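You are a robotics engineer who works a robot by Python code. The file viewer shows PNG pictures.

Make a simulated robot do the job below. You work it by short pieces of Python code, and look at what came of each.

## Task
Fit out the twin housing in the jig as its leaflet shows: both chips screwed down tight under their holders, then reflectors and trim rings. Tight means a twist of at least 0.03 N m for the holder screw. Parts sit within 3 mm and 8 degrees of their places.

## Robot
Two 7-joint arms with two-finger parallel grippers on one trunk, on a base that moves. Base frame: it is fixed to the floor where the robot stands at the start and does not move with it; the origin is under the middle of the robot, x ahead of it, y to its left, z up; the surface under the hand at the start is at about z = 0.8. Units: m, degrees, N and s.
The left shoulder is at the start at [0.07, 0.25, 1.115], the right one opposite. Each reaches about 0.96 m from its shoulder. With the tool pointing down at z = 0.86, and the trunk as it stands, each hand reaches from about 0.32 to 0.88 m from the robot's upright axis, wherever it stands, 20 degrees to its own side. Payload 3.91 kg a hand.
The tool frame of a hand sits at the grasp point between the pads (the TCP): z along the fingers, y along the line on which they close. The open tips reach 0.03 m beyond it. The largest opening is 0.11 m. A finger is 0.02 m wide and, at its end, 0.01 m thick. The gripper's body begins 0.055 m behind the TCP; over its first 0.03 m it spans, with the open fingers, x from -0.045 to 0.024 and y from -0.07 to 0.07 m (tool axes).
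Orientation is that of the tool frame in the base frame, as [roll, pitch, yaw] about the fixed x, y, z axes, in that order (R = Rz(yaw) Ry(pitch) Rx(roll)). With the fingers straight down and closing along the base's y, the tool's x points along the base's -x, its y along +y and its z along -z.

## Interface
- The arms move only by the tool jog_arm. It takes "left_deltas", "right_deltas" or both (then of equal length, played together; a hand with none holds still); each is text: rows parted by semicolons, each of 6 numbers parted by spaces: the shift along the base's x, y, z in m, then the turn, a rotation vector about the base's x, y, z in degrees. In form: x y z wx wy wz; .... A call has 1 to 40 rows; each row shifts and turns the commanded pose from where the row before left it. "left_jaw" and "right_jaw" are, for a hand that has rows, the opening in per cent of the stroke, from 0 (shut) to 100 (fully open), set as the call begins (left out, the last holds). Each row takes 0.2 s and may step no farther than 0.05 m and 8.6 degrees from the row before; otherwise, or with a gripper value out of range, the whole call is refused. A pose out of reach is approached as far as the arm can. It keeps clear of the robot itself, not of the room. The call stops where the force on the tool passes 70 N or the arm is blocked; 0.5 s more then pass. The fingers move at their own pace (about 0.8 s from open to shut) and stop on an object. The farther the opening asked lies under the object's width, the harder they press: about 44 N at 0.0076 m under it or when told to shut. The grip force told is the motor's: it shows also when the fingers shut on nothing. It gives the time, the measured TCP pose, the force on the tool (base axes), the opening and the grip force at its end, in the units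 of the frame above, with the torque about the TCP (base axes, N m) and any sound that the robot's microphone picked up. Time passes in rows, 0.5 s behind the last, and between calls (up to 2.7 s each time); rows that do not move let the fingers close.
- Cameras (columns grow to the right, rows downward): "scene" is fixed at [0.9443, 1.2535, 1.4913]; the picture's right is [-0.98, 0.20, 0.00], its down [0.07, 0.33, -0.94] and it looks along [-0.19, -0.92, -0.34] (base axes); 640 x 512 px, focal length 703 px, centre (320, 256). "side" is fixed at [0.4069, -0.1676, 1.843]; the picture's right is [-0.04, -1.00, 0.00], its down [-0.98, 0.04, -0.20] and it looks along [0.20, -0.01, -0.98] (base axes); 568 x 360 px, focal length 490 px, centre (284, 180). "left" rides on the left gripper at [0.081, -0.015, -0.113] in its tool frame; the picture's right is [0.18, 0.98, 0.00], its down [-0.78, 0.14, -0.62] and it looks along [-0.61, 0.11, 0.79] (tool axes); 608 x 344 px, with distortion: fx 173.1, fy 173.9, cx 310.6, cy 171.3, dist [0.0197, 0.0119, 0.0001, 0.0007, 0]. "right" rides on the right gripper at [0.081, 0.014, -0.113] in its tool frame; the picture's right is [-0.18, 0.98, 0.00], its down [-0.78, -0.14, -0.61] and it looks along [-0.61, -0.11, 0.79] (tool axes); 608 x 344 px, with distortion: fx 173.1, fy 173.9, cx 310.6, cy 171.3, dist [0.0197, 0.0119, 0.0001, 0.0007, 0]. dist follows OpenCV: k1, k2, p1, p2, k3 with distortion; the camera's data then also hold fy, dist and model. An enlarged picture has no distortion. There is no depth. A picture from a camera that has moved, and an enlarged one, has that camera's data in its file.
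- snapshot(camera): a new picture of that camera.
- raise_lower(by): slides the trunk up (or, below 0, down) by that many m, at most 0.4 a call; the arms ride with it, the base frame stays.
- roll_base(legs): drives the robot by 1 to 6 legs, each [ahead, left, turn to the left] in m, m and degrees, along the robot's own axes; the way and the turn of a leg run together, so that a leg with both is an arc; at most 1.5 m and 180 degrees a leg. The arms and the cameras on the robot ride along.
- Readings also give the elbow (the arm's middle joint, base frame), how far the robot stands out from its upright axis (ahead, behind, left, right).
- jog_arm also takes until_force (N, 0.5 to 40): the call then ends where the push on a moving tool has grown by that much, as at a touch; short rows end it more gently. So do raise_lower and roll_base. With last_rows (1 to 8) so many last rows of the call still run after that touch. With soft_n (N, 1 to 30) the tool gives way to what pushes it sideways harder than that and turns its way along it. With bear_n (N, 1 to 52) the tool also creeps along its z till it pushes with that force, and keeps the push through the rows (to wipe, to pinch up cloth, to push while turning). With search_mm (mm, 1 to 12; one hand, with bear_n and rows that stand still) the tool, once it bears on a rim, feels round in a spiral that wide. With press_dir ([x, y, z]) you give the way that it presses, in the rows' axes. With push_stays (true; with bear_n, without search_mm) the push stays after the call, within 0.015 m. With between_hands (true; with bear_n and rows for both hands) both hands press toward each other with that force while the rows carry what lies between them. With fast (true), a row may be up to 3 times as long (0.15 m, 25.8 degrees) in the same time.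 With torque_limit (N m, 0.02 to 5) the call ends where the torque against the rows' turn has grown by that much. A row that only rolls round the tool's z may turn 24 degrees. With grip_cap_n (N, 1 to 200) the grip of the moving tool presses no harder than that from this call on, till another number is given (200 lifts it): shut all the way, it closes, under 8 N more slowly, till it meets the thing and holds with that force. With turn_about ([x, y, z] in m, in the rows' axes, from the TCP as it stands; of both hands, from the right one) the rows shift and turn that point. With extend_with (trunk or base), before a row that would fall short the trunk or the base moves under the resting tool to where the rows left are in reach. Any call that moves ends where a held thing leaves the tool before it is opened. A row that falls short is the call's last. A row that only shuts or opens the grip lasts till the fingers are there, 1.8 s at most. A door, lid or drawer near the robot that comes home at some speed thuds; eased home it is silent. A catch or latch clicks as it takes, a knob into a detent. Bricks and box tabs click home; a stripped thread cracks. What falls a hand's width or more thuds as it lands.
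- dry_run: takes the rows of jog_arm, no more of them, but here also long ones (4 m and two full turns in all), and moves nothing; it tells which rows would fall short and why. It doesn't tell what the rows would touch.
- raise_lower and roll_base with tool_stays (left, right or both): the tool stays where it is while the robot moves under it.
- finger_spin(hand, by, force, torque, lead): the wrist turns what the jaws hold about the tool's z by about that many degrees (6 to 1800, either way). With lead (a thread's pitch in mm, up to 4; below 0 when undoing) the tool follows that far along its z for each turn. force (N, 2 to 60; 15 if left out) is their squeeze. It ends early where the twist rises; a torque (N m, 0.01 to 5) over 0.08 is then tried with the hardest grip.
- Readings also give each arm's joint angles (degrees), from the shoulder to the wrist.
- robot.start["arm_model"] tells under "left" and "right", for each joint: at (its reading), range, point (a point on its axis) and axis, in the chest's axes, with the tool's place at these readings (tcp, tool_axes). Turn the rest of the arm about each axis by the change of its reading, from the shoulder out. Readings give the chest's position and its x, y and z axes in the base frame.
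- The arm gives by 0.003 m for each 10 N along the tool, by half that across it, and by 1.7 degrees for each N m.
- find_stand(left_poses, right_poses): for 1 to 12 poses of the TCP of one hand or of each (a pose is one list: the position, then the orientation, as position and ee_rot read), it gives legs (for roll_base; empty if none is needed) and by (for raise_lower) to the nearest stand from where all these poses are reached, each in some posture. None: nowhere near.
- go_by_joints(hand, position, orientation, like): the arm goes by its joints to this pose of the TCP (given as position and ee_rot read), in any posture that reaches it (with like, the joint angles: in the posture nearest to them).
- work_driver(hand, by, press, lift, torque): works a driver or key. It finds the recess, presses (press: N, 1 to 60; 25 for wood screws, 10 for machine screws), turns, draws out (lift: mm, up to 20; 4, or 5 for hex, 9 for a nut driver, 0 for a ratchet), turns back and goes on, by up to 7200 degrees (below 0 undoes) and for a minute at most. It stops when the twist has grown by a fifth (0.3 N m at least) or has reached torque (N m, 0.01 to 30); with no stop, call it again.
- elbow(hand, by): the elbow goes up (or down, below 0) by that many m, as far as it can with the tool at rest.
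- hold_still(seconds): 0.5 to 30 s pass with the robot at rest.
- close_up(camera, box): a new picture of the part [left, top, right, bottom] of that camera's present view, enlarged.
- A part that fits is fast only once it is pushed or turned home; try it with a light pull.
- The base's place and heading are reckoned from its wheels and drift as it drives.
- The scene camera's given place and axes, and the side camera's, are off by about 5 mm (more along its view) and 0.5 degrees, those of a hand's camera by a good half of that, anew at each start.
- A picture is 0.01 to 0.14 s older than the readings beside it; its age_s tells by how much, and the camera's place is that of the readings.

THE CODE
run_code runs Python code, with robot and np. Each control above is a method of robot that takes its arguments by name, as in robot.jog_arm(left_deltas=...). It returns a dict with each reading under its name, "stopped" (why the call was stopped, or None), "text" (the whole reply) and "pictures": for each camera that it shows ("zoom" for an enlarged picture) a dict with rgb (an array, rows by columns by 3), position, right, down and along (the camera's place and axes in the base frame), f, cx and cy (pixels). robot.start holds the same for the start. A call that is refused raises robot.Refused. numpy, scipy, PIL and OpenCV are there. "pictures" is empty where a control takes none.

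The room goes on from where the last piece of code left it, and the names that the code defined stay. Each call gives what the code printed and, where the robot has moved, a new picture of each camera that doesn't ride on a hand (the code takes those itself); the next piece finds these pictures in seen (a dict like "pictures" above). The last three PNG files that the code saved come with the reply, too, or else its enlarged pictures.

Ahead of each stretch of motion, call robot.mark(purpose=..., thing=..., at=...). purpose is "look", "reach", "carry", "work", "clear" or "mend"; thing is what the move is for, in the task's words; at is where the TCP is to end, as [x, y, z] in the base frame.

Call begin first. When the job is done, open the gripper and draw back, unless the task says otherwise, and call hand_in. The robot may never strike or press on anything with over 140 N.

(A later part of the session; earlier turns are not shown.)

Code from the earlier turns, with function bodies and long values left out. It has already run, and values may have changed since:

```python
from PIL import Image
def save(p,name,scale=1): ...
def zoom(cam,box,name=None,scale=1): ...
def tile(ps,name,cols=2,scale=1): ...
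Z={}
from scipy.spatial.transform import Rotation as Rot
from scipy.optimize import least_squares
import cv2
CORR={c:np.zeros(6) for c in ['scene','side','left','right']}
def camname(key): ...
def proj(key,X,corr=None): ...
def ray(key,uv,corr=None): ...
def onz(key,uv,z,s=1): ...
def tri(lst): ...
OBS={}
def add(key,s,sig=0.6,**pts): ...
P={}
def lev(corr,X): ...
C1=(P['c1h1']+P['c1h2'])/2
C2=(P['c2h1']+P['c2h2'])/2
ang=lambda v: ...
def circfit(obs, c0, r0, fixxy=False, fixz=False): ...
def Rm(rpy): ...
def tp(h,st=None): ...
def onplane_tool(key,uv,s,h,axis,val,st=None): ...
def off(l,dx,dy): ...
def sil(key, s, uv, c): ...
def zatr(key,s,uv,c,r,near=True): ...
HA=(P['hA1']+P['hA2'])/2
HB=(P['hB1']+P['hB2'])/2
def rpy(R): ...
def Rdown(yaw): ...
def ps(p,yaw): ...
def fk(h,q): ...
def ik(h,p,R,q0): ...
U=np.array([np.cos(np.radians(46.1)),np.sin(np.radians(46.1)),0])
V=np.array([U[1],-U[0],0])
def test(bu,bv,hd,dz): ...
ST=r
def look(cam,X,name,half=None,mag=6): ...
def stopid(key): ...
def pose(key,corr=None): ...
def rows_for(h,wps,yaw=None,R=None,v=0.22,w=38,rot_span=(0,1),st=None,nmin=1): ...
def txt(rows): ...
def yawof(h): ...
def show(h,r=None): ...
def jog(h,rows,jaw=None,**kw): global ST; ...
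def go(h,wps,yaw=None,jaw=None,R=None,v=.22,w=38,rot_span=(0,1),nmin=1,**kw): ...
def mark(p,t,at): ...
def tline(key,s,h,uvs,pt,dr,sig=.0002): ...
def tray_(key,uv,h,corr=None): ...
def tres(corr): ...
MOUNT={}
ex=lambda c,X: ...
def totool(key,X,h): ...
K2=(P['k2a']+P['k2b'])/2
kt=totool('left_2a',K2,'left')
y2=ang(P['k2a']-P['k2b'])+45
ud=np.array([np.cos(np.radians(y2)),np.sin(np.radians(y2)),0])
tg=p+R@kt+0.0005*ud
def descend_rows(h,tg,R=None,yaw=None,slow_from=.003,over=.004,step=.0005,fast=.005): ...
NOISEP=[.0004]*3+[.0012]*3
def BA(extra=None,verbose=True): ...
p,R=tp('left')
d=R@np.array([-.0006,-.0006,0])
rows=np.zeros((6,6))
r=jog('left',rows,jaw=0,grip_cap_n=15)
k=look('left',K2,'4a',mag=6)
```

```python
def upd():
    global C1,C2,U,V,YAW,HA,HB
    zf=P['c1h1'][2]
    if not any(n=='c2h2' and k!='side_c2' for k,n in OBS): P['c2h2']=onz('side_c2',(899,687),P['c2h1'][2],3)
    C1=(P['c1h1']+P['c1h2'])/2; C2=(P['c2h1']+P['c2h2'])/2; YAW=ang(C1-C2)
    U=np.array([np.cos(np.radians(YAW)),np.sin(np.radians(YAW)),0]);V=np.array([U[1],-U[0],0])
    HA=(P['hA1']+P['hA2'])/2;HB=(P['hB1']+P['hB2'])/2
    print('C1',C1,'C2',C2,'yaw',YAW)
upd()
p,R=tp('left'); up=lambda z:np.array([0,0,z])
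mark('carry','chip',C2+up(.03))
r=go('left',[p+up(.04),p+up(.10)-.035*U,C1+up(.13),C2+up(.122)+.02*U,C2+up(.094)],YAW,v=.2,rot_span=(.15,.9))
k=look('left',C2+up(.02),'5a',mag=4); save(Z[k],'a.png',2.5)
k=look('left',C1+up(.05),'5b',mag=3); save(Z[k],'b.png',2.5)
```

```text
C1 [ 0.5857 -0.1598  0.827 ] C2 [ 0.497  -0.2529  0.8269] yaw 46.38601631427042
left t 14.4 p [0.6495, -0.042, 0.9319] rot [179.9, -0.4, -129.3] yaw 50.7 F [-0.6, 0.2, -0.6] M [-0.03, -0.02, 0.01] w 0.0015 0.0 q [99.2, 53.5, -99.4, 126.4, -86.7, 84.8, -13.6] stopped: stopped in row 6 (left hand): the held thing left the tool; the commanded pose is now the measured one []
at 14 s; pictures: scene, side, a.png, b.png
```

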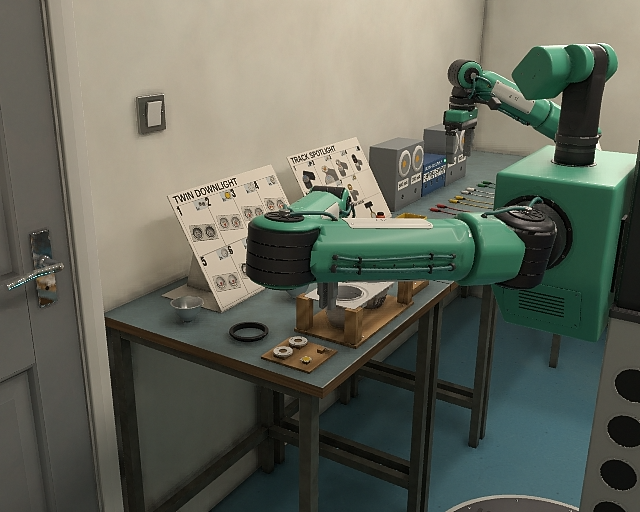

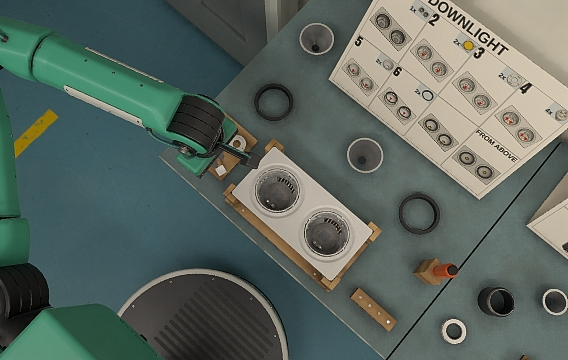

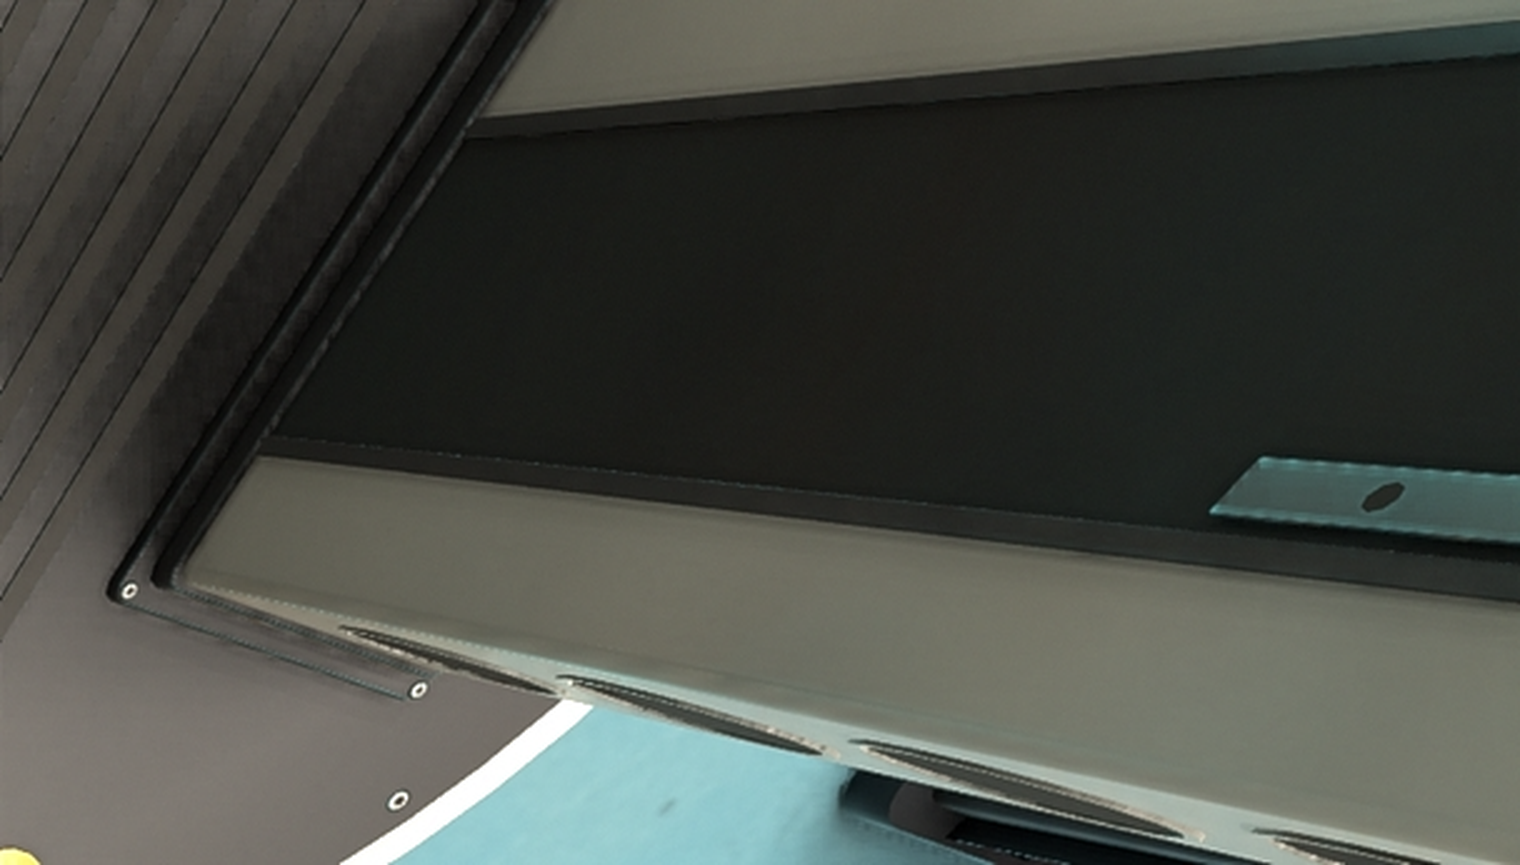

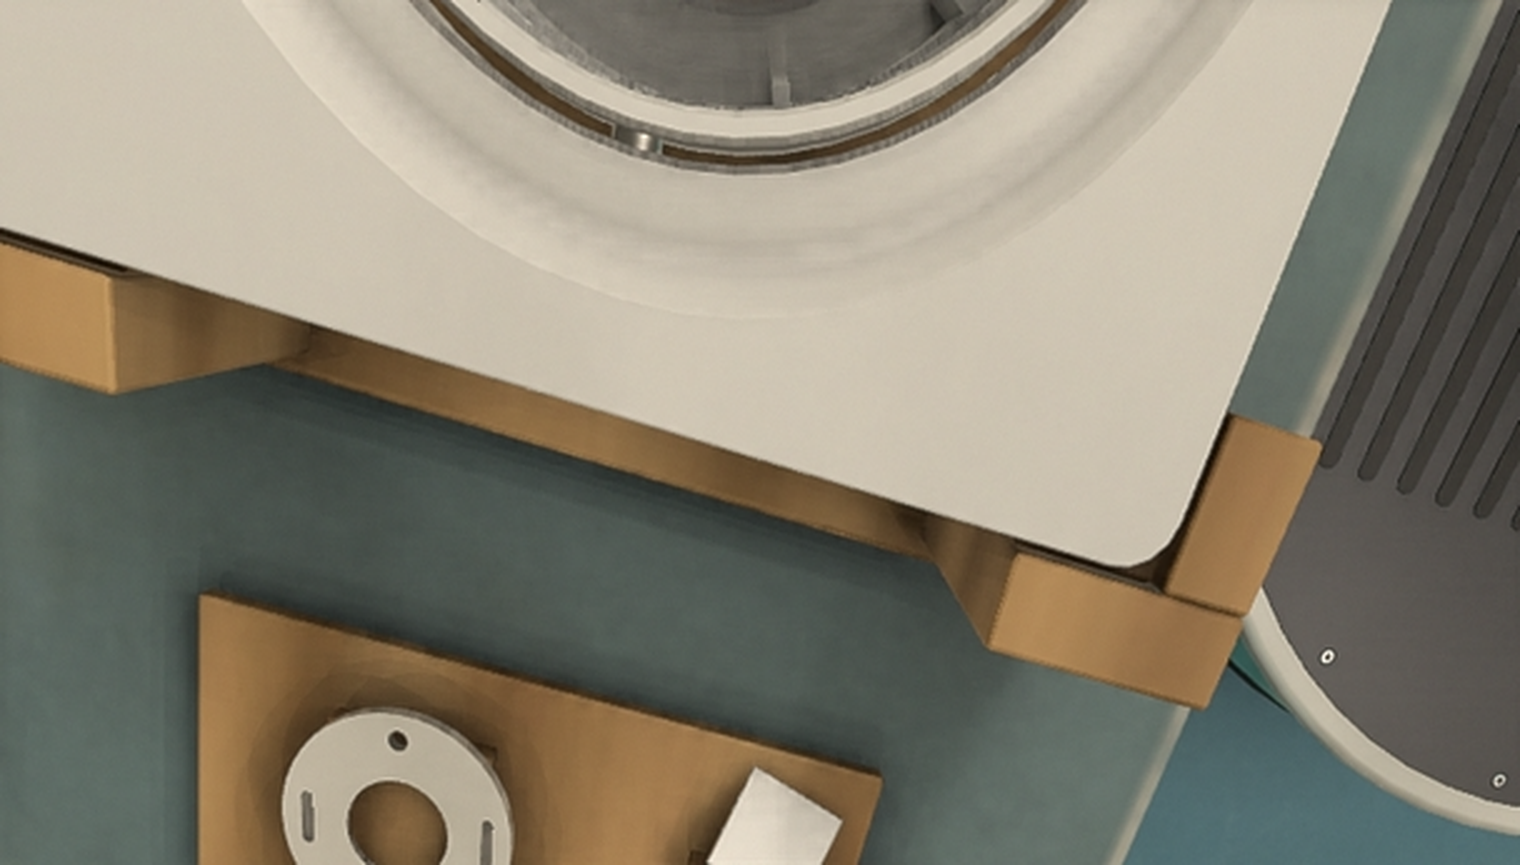

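```python
print(r['text'])
k=look('left',K2-.025*U,'5c',mag=6); save(Z[k],'a.png',2.5)
k=look('scene',K2,'5',mag=6); save(Z[k],'b.png',2.5)
k=look('side',K2,'5',mag=6); save(Z[k],'c.png',3)
```

```text
time_s: 14.4
left_position: [0.6495, -0.042, 0.9319]
left_ee_rot: [179.9, -0.4, -129.3]
left_force: [-0.6, 0.2, -0.6]
left_moment: [-0.03, -0.02, 0.01]
left_grip_width: 0.0015
left_grasp_force: 0.0
left_joint angles: [99.2, 53.5, -99.4, 126.4, -86.7, 84.8, -13.6]
left_elbow: [0.7885, 0.2988, 1.1537]
right_position: [0.2062, -0.4766, 1.139]
right_ee_rot: [-179.9, 0.1, 136.7]
right_force: [-0.4, 0.7, 0.3]
right_moment: [0.01, 0.01, 0.02]
right_grip_width: 0.1101
right_grasp_force: 0.1
right_joint angles: [111.5, 75.0, -79.6, 115.7, -70.0, 115.0, -134.3]
right_elbow: [-0.1296, -0.4685, 1.1665]
left joints allow a turn about the tool's z of: [150.0, -180.0]
trunk travel left (down, up): [-0.552, 0.388]
robot x, y, heading: [0.1696, 0.1126, -43.4]
stands out: [0.512, 0.29, 0.634, 0.705]
chest position: [0.1729, 0.1128, 1.1176]
chest axes: [[0.7255, -0.6882, -0.0022], [0.6882, 0.7255, -0.0012], [0.0024, -0.0006, 1.0]]
stopped in row 6 (left hand): the held thing left the tool; the commanded pose is now the measured one
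at 14 s; pictures: a.png, b.png, c.png
```

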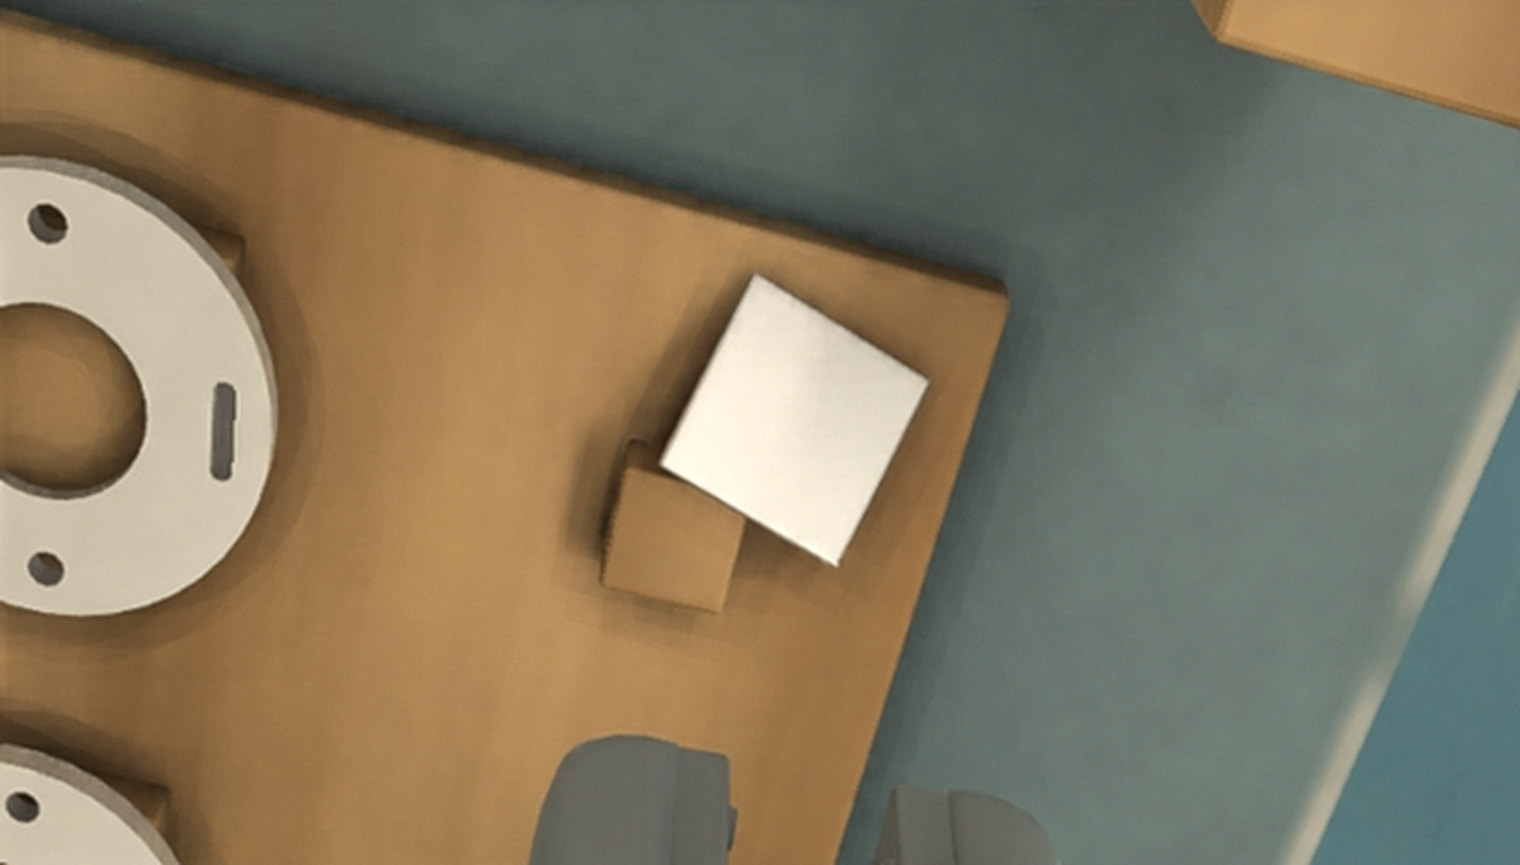

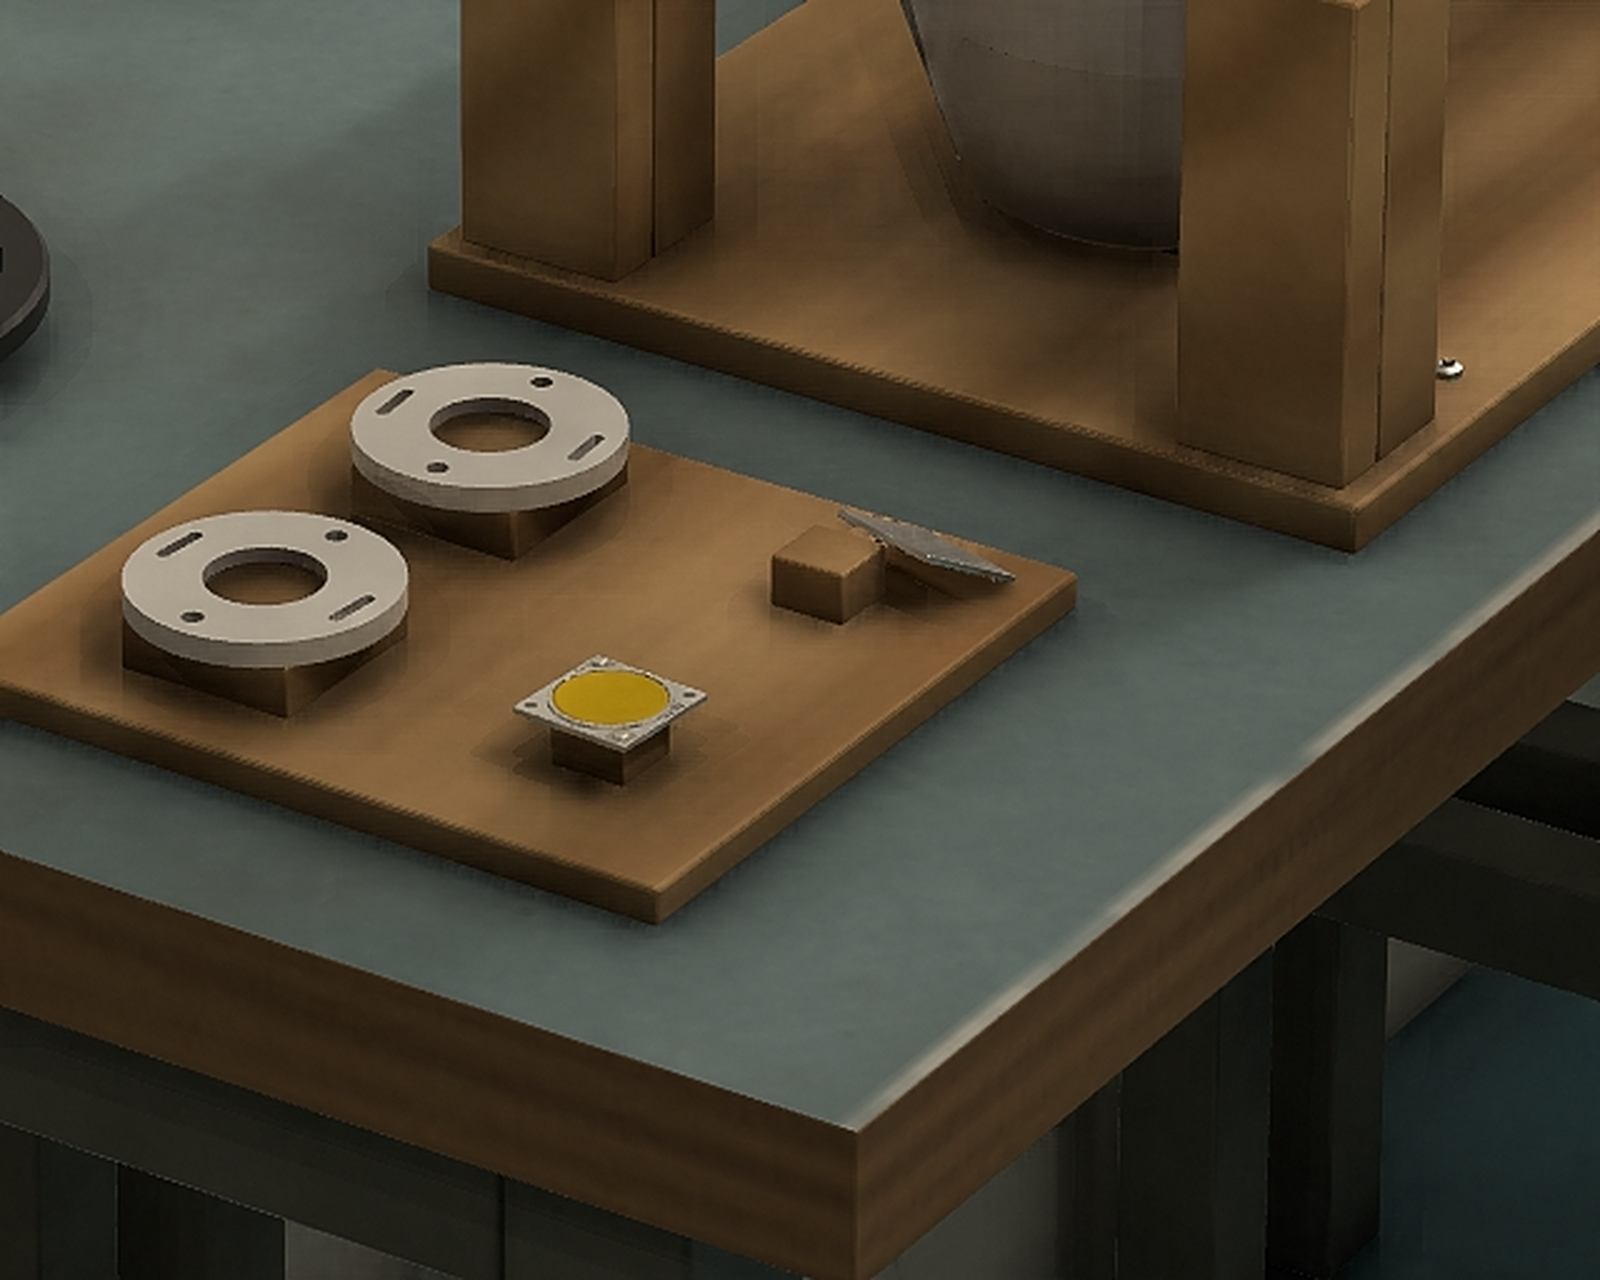

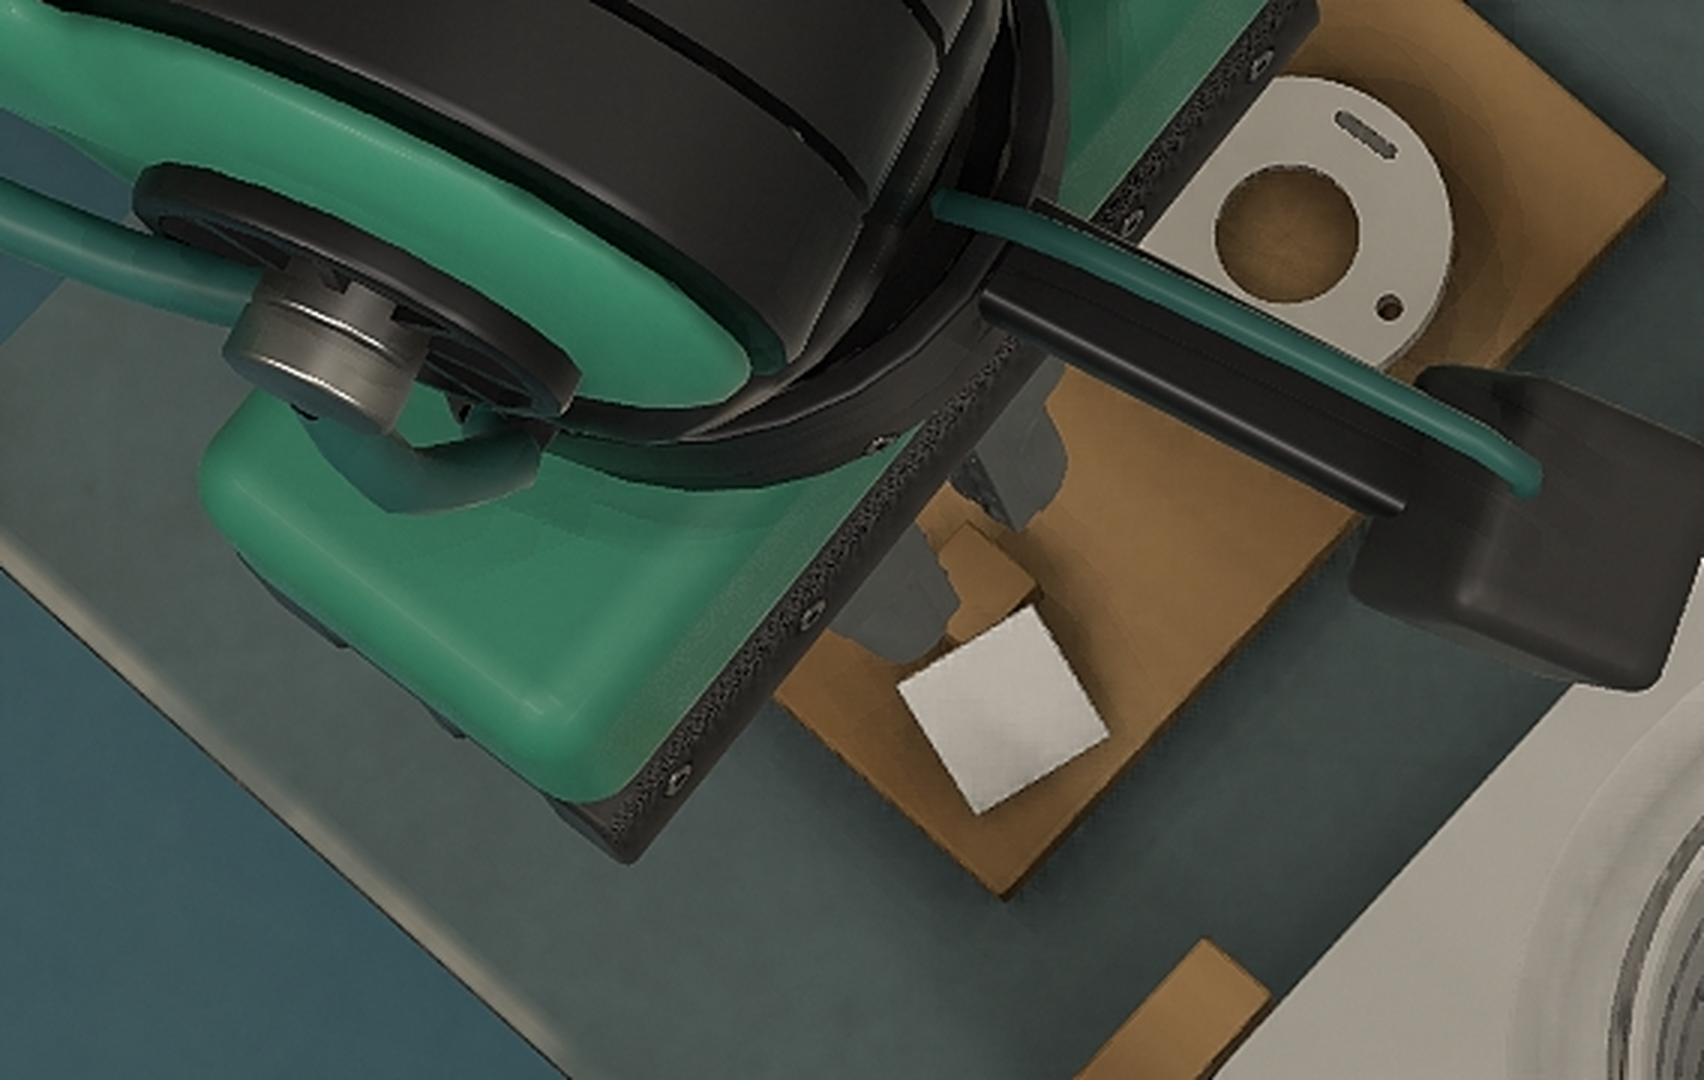

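```python
add('left_5c',2.5,hB2=(48,223),hB1=(46,568),hA2=(22,806),tB=(1009,297),pa=(602,584),pb=(624,470),pd=(722,611),f1=(755,274),f2=(929,381),f3=(837,563),f4=(660,464))
add('left_5b',2.5,q5=(1203,708),tB=(882,776),tR=(200,598),hB2=(399,741))
add('side_5',3,f1=(1110,734),f2=(979,814),f3=(897,685),f4=(1031,603),tB=(1003,893),tR=(1665,180),hB2=(1389,306))
add('scene_5',2.5,sig=1,f2=(1014,575),f4=(840,510))
s=BA(ex); upd()
for n in ['f1','f2','f3','f4','pa','pb','pc','pd','tB','tR','k1a','k1b']: print(n,P[n],'uv',np.round([P[n]@U*1000,P[n]@V*1000],1))
F=np.array([P[n] for n in ['f1','f2','f3','f4']]); print([np.linalg.norm(F[i]-F[i-1])*1000 for i in range(4)])
cdir=((F[3]-F[0])+(F[2]-F[1])); cdir/=np.linalg.norm(cdir); edir=((F[1]-F[0])+(F[2]-F[3])); edir/=np.linalg.norm(edir)
print('c',cdir,ang(cdir),np.degrees(np.arcsin(cdir[2])),'e',edir,ang(edir),np.degrees(np.arcsin(edir[2])))
A=np.array([cdir[0],cdir[1],0]);A/=np.linalg.norm(A); E_=np.array([-A[1],A[0],0]); L0=(F[0]+F[1])/2; zt=P['tB'][2]
for n in ['f1','f2','f3','f4','pa','pb','pc','pd','k1','hB1']: print(n,np.round([(P[n]-L0)@A*1000,(P[n]-L0)@E_*1000,(P[n][2]-zt)*1000],1))
```

```text
scene [ 2.33  1.43 12.77] [ 0.259  0.567 -0.448]
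side [1.2  1.84 4.39] [-0.05  -0.034  0.203]
left [-2.34  1.67 -0.98] [-0.005 -0.102 -0.12 ]
right [ 0.88  0.32 -5.58] [ 0.48   0.008 -0.049]
E [4.95 1.9  0.48] [-0.034  0.023  0.434]
left [-0.3   0.24 -0.29] [-0.04  -0.015 -0.07 ]
left [-0.42 -0.57 -0.17] [ 0.03  -0.02  -0.015]
left [ 0.46  0.   -0.09] [-0.01   0.034  0.008]
C1 [ 0.5858 -0.1598  0.8271] C2 [ 0.497 -0.253  0.827] yaw 46.401470588624434
f1 [ 0.6448 -0.0521  0.8072] uv [406.9 502.8]
f2 [ 0.6355 -0.0361  0.8075] uv [412.1 485.1]
f3 [ 0.6497 -0.0277  0.8155] uv [428.  489.6]
f4 [ 0.6592 -0.0438  0.8158] uv [422.8 507.6]
pa [ 0.6702 -0.0359  0.8136] uv [436.2 510.1]
pb [ 0.6625 -0.0444  0.8137] uv [424.7 510.3]
pc [ 0.654  -0.0365  0.8136] uv [424.6 498.8]
pd [ 0.6617 -0.0281  0.8138] uv [435.9 498.6]
tB [ 0.626  -0.0385  0.8051] uv [403.8 479.9]
tR [ 0.7122 -0.1205  0.8052] uv [403.9 598.9]
k1a [0.7115 0.0038 0.8151] uv [493.4 512.7]
k1b [0.6898 0.0048 0.815 ] uv [479.2 496.3]
[np.float64(18.65371914564913), np.float64(18.51255816527888), np.float64(18.335421173974837), np.float64(18.725458228903765)]
c [0.7733 0.4483 0.4483] 30.102866665956384 26.636473985231536 e [-0.5056  0.8628 -0.0018] 120.36954822044581 -0.1003482626945983
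f1 [ 0.  -9.3  2.2]
f2 [-0.   9.3  2.4]
f3 [16.5  9.4 10.4]
f4 [16.6 -9.4 10.7]
pa [30.1 -8.   8.5]
pb [ 19.2 -11.5   8.6]
pc [15.8 -0.4  8.5]
pd [26.7  2.9  8.7]
k1 [76.5 11.4 10.1]
hB1 [ 53.3 -53.3  12.5]
at 14 s; pictures: none, as the robot has not moved
```

```python
def Rt(yaw,th):
    y=np.array([-np.sin(np.radians(yaw)),np.cos(np.radians(yaw)),0]); return Rot.from_rotvec(y*np.radians(th)).as_matrix()@Rdown(yaw)
def chest(st=None):
    st=st or ST; return np.array(st['chest position']),np.array(st['chest axes']).T
def ikw(h,p,R,q0=None,dz=0):
    c,Rc=chest(); q0=np.array(ST[h+'_joint angles']) if q0 is None else q0
    return ik(h,Rc.T@(np.array(p)-c-up(dz)),Rc.T@R,q0)
ya=30.2; R1=Rt(ya,38); L0z=np.r_[L0[:2],zt]
cornerA=L0z+.0112*A+up(.0012); T1=cornerA-R1@np.array([-.01,0,.0307]); print(T1)
q,e=ikw('left',T1,R1); print(q.round(),e)
PED=(P['pa']+P['pb']+P['pc']+P['pd'])/4
R2=Rt(YAW-90,-52); T2=PED+.012*V-R2@np.array([0,0,.0307]); 
for dz in (0,.05,.1):
    q2,e=ikw('left',T2,R2,q,dz); c,Rc=chest(); print(dz,q2.round(),e,[ (c+up(dz)+Rc@x).round(2) for x in fk('left',q2)[2][3:6]])
R3=Rt(YAW-90,38); T3=PED+.006*V-R3@np.array([0,0,.0307]); q3,e=ikw('left',T3,R3,q2); print(q3.round(),e)
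def rows_multi(h,keys,st=None,v=.2,w=38):
    # keys: list of (pos,R); straight/slerp segments for dry runs
    out=[];p0,R0=tp(h,st)
    for p1,R1_ in keys:
        rv=Rot.from_matrix(R1_@R0.T).as_rotvec(degrees=True); n=int(max(1,np.ceil(np.linalg.norm(p1-p0)/.049),np.ceil(np.linalg.norm(rv)/8.4)))
        out+=[np.r_[(p1-p0)/n,rv/n]]*n; p0,R0=p1,R1_
    return np.array(out)
rows=rows_multi('left',[(T1+up(.025),R1),(T1,R1),(T1+up(.03),R1),(T2+up(.03),R2),(T2,R2),(T2+up(.04),R2),(T3+up(.03),R3)]); print(len(rows)); print(robot.dry_run(left_deltas=txt(rows[:40]))['text'])
```

```text
[ 0.6593 -0.0329  0.8366]
[ 76.  66. -94. 115. -66.  59. -70.] 0.004173475964497105
0 [ 108.   39. -145.  142. -162.   79.  -53.] 22.845354591558376 [array([0.78, 0.21, 1.2 ]), array([0.72, 0.15, 1.12]), array([0.54, 0.05, 0.97])]
0.05 [ 101.   35. -145.  137. -162.   80.  -51.] 33.98916600839596 [array([0.79, 0.18, 1.21]), array([0.72, 0.13, 1.13]), array([0.54, 0.04, 0.98])]
0.1 [  94.   31. -145.  131. -162.   81.  -48.] 43.430188497400145 [array([0.78, 0.15, 1.23]), array([0.71, 0.1 , 1.14]), array([0.54, 0.02, 0.98])]
[  84.   42. -101.   95.  -66.   99. -128.] 0.005316210381232668
35
left hand would fall short: row 21, 22, 24 (row 21: joint 4 at its end (1 is at the shoulder); short by 0.002 m and 7.0 degrees; another posture of the arm reaches the last pose; with extend_with the robot looks for a place from which the rows are in reach)
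at 14 s; pictures: scene, side
```

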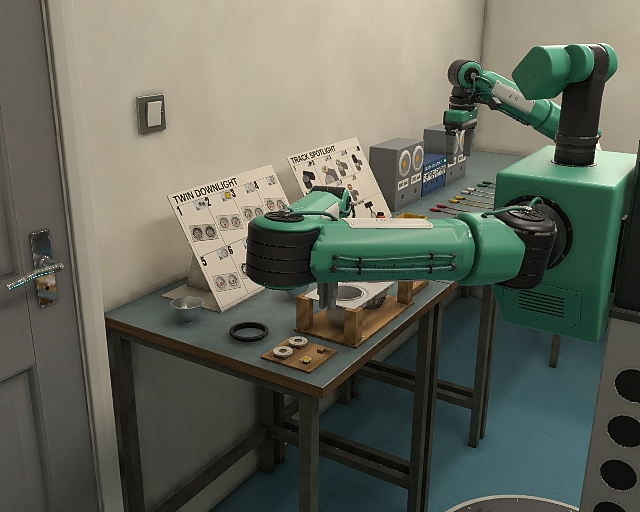

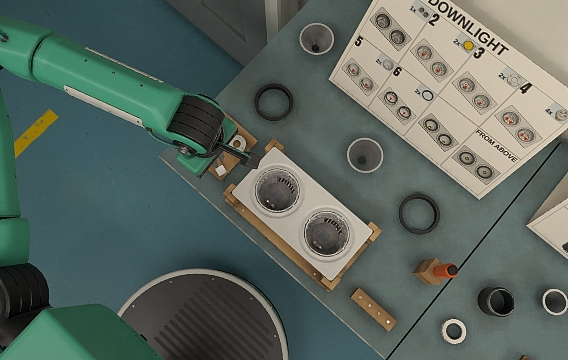

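```python
R1=Rt(ya,43); cornerA=L0z+.0100*A+up(.0012); T1=cornerA-R1@np.array([-.01,0,.0307])
for ps_,th2 in [(-43.6,-44),(-43.6,-47),(-60,-44),(-60,-48),(-70,-48),(-30,-47)]:
    R2=Rt(ps_,th2); dv=np.array([np.cos(np.radians(ps_)),np.sin(np.radians(ps_)),0]); T2=PED+.012*dv-R2@np.array([0,0,.0307])
    R3=Rt(ps_,38); T3=PED+.006*dv-R3@np.array([0,0,.0307])
    rows=rows_multi('left',[(T1+up(.025),R1),(T1,R1),(T1+up(.03),R1),(T2+up(.03),R2),(T2,R2),(T2+up(.04),R2),(T3+up(.03),R3),(T3,R3)])
    q2,e=ikw('left',T2,R2,q)
    print(ps_,th2,len(rows),q2.round(),round(e,1),robot.dry_run(left_deltas=txt(rows[:40]))['text'][:200])
```

```text
-43.6 -44 34 [  92.   55. -125.  142. -162.   76.  -75.] 1.7 left hand would fall short: row 23 (row 23: joint 4 at its end (1 is at the shoulder); short by 0.008 m and 0.0 degrees; another posture of the arm reaches the last pose; with extend_with the robot lo
-43.6 -47 36 [  99.   50. -134.  142. -162.   76.  -67.] 10.2 left hand would fall short: row 22, 24 (row 22: joint 4 at its end (1 is at the shoulder); short by 0.002 m and 7.0 degrees; another posture of the arm reaches the last pose; with extend_with the robo
-60 -44 36 [  72.   68. -102.  141. -161.   61. -103.] 0.0 left hand would fall short: row 25 (row 25: joint 4 at its end (1 is at the shoulder); short by 0.007 m and 0.0 degrees; another posture of the arm reaches the last pose; with extend_with the robot lo
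-60 -48 37 [  11.   58.  -37.  142. -162.   67. -131.] 0.1 left hand would fall short: row 23, 25 (row 23: joint 4 at its end (1 is at the shoulder); short by 0.002 m and 5.0 degrees; another posture of the arm reaches the last pose; with extend_with the robo
-70 -48 38 [  56.   73.  -88.  140. -162.   48. -117.] 0.0 every row is in reach
-30 -47 35 [  85.   49. -120.  141. -162.   92.  -63.] 0.0 left hand would fall short: row 23 (row 23: joint 4 at its end (1 is at the shoulder); short by 0.007 m and 0.0 degrees; another posture of the arm reaches the last pose; with extend_with the robot lo
at 14 s; pictures: scene, side
```

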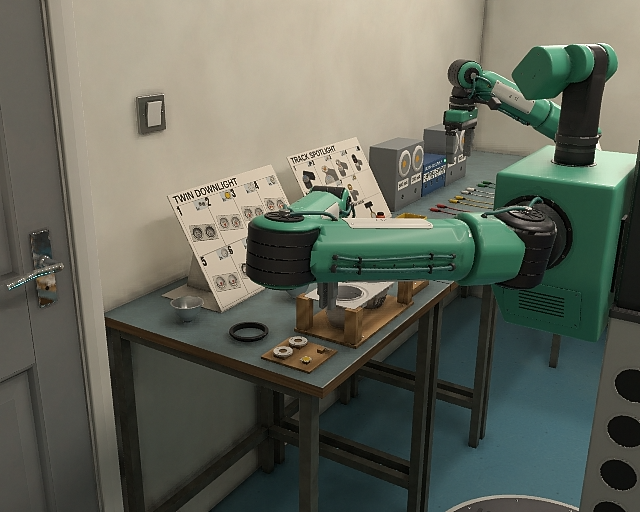

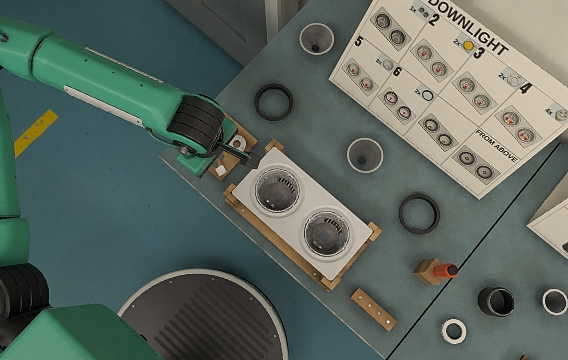

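```python
from scipy import ndimage as ndi
def blob(key,X,r,dark=True,frac=.5,search=2.2):
    p=Z[key]; uv=proj(key,X); t,R=pose(key); rp=r*p['f']/((X-t)@R[:,2]); W=int(rp*search+4)
    u0,v0=int(uv[0])-W,int(uv[1])-W
    H_,W_=p['rgb'].shape[:2]
    if u0<0 or v0<0 or u0+2*W+1>W_ or v0+2*W+1>H_: return None
    g=p['rgb'][v0:v0+2*W+1,u0:u0+2*W+1].astype(float).mean(2); g=g if dark else 255-g
    g=ndi.zoom(ndi.gaussian_filter(g,.5),4,order=1,grid_mode=True,mode='nearest')
    dog=ndi.gaussian_filter(g,rp*4*.5)-ndi.gaussian_filter(g,rp*4*1.1); m=int(rp*4*.9); dd=dog[m:-m,m:-m]
    iy,ix=np.array(np.unravel_index(np.argmin(dd),dd.shape))+m
    yy,xx=np.mgrid[:g.shape[0],:g.shape[1]]; rr=np.hypot(yy-iy,xx-ix)/4
    bg=np.median(g[(rr>rp*1.3)&(rr<rp*1.7)]); fg=np.percentile(g[rr<rp*.6],70)
    mk=ndi.binary_fill_holes((g<fg+frac*(bg-fg))&(rr<rp*1.6)); lab,_=ndi.label(mk)
    if lab[iy,ix]==0 or bg-fg<6: return None
    cy,cx=ndi.center_of_mass(lab==lab[iy,ix]); return np.array([u0+(cx+.5)/4,v0+(cy+.5)/4])
def overlay(key,name,pts=(),uvs=(),s=2.5,curves=()):
    im=np.array(Image.fromarray(Z[key]['rgb']).resize((int(Z[key]['rgb'].shape[1]*s),int(Z[key]['rgb'].shape[0]*s)),Image.LANCZOS))
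    for X in pts: u,v=proj(key,np.array(X))*s; cv2.drawMarker(im,(int(u),int(v)),(255,0,0),cv2.MARKER_CROSS,14,1)
    for uv in uvs:
        if uv is not None: cv2.drawMarker(im,(int(uv[0]*s),int(uv[1]*s)),(0,255,0),cv2.MARKER_TILTED_CROSS,12,1)
    for c in curves:
        for q_ in proj(key,c)*s: cv2.circle(im,(int(q_[0]),int(q_[1])),1,(255,0,255),-1)
    if name: Image.fromarray(im).save(name)
    return im
K1=(P['k1a']+P['k1b'])/2; y1=ang(P['k1a']-P['k1b'])+45
mark('reach','chip',K1+up(.0275))
r=go('left',[K1+up(.075)-.01*U,K1+up(.0275+.014)],y1,jaw=.030,v=.12)
k=look('left',K1+up(.005),'6a',mag=4)
b={n:blob(k,P[n],.0008) for n in ['k1a','k1b']}; b.update({n:blob(k,P[n],.0015) for n in ['hA1','hA2','hB1']}); print(b)
overlay(k,'a.png',[P[n] for n in b],b.values())
```

```text
left t 16.1 p [0.6998, 0.0027, 0.8572] rot [179.8, -0.1, -137.3] yaw 42.7 F [-0.5, -0.9, 0.2] M [0.0, -0.01, 0.01] w 0.0303 0.0 q [91.3, 62.4, -103.9, 124.3, -96.7, 79.0, -31.4] stopped: None []
{'k1a': array([268.1698, 183.1794]), 'k1b': array([339.7825, 139.8672]), 'hA1': array([ 70.2334, 196.6272]), 'hA2': array([70.9624, 82.9685]), 'hB1': None}
at 16 s; pictures: scene, side, a.png
```

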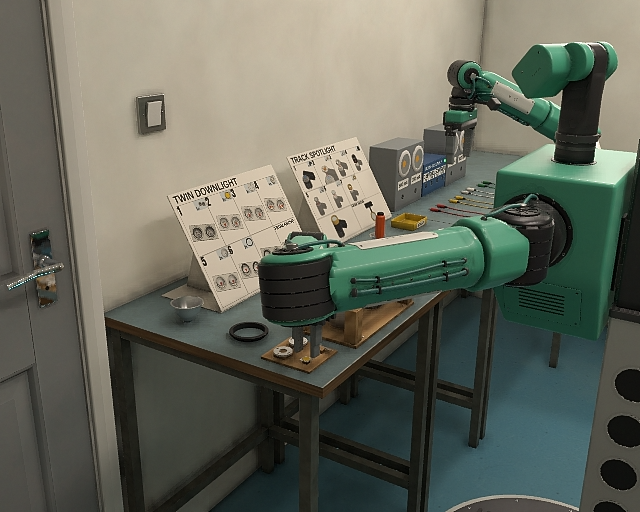

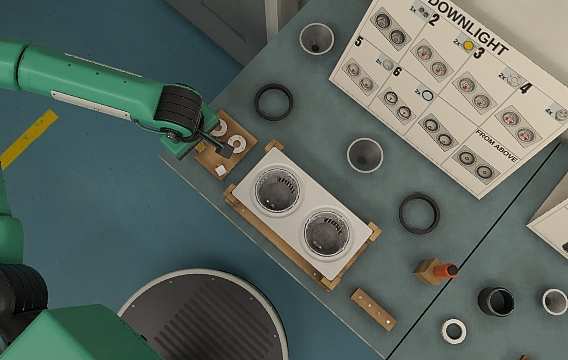

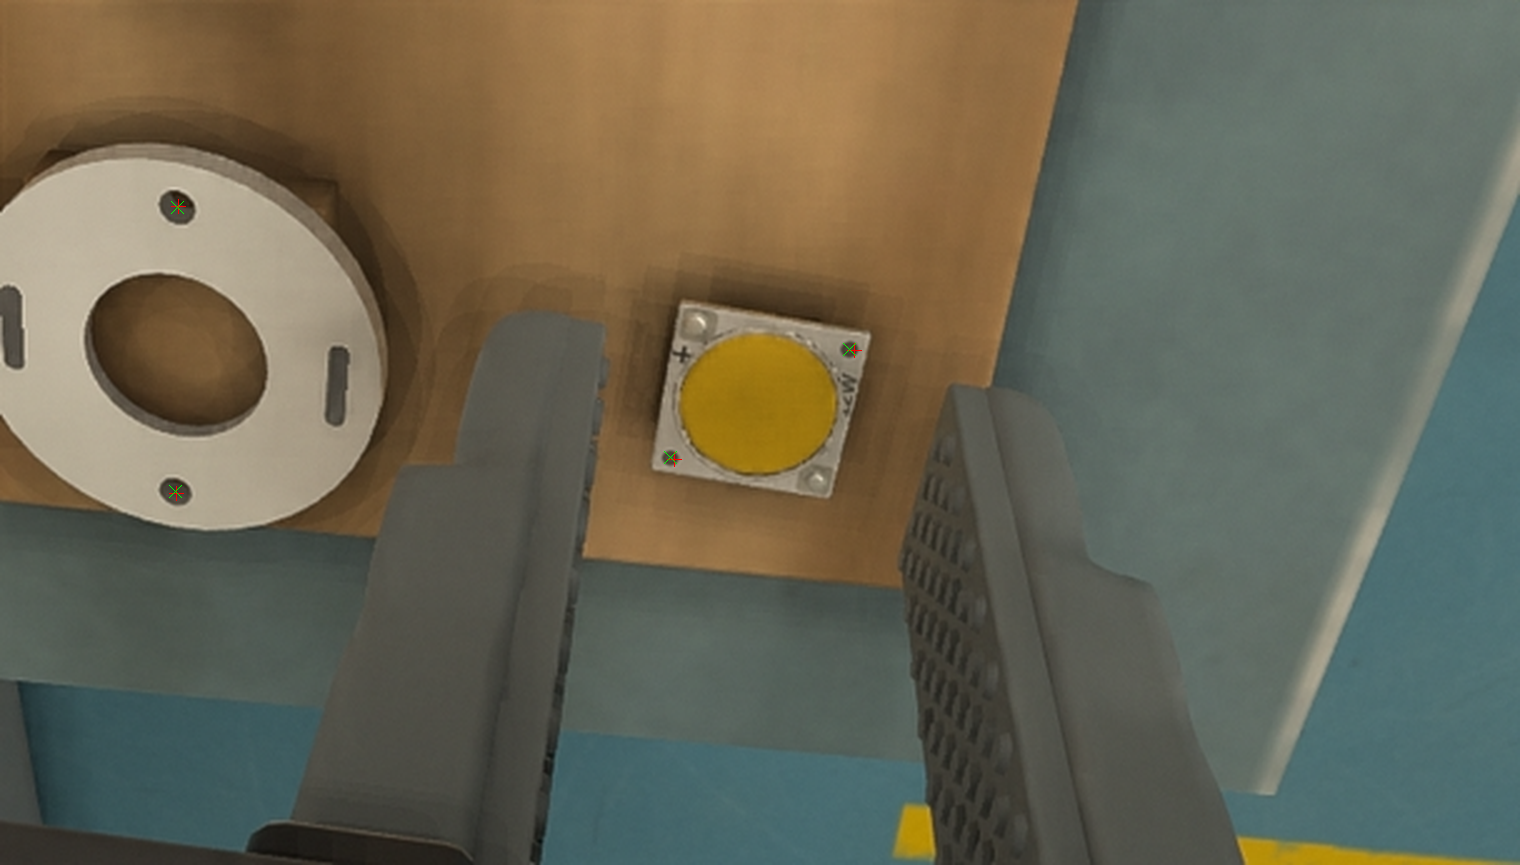

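```python
def addb(key,b,sig=.5):
    for n,uv in b.items():
        if uv is not None: OBS[(key,n)]=(uv,sig)
def fixpose(key):
    sid=stopid(key); ob=[(k,n,uv,s) for (k,n),(uv,s) in OBS.items() if stopid(k)==sid and n in P]
    def f(x):
        c=dict(CORR); c[sid]=x
        return np.r_[np.concatenate([(proj(k,P[n],c)-uv)/s for k,n,uv,s in ob]),x/np.array(NOISEP)]
    o=least_squares(f,np.zeros(6),x_scale=.001); CORR[sid]=o.x; print('fix',(o.x[:3]*1000).round(2),np.degrees(o.x[3:]).round(2),'max res',np.abs(o.fun[:-6]).max().round(1))
def truepose(key):
    h=camname(key); t,R=pose(key); c=CORR[h]; R0,t0=MOUNT[h]; Rm_=R0@cv2.Rodrigues(c[3:].copy())[0]; tm=t0+R0@c[:3]
    Rtool=R@Rm_.T; return t-Rtool@tm,Rtool
def st_from(key):
    h=camname(key); p,R=truepose(key); return {h+'_position':p,h+'_ee_rot':rpy(R)}
addb(k,b); fixpose(k); print(truepose(k)[0],rpy(truepose(k)[1]),totool(k,K1,'left')*1000)
rows=rows_for('left',[K1+up(.0275)],y1,v=.04,st=st_from(k)); print(rows.sum(0),len(rows))
r=jog('left',rows)
k=look('left',K1,'7a',mag=4)
b={n:blob(k,P[n],.0008) for n in ['k1a','k1b']}; b.update({n:blob(k,P[n],.0015) for n in ['hA1','hA2']}); addb(k,b); fixpose(k); print(truepose(k)[0],rpy(truepose(k)[1]),totool(k,K1,'left')*1000)
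overlay(k,'a.png',[P[n] for n in b],b.values())
k2_=look('scene',K1+up(.01),'7',mag=6); save(Z[k2_],'b.png',2)
```

```text
fix [ 0.31  0.18 -0.73] [-0.01  0.01  0.  ] max res 1.0
[0.6995 0.0025 0.8568] [ 179.9075   -0.1216 -137.2749] [-2.2249  0.4657 41.7587]
[ 0.0012  0.0018 -0.0143  0.0139 -0.1521 -0.4719] 3
left t 17.0 p [0.7015, 0.0023, 0.8422] rot [179.8, -0.1, -137.8] yaw 42.2 F [0.3, 0.6, -0.2] M [-0.04, 0.0, -0.03] w 0.0303 0.1 q [89.9, 62.4, -104.5, 123.8, -98.3, 77.8, -32.0] stopped: None []
fix [ 0.83  0.28 -0.57] [-0.02  0.06  0.01] max res 0.9
[0.7004 0.0039 0.8432] [ 179.8016   -0.0995 -137.7409] [-0.5342  0.0152 28.1653]
at 17 s; pictures: scene, side, a.png, b.png
```

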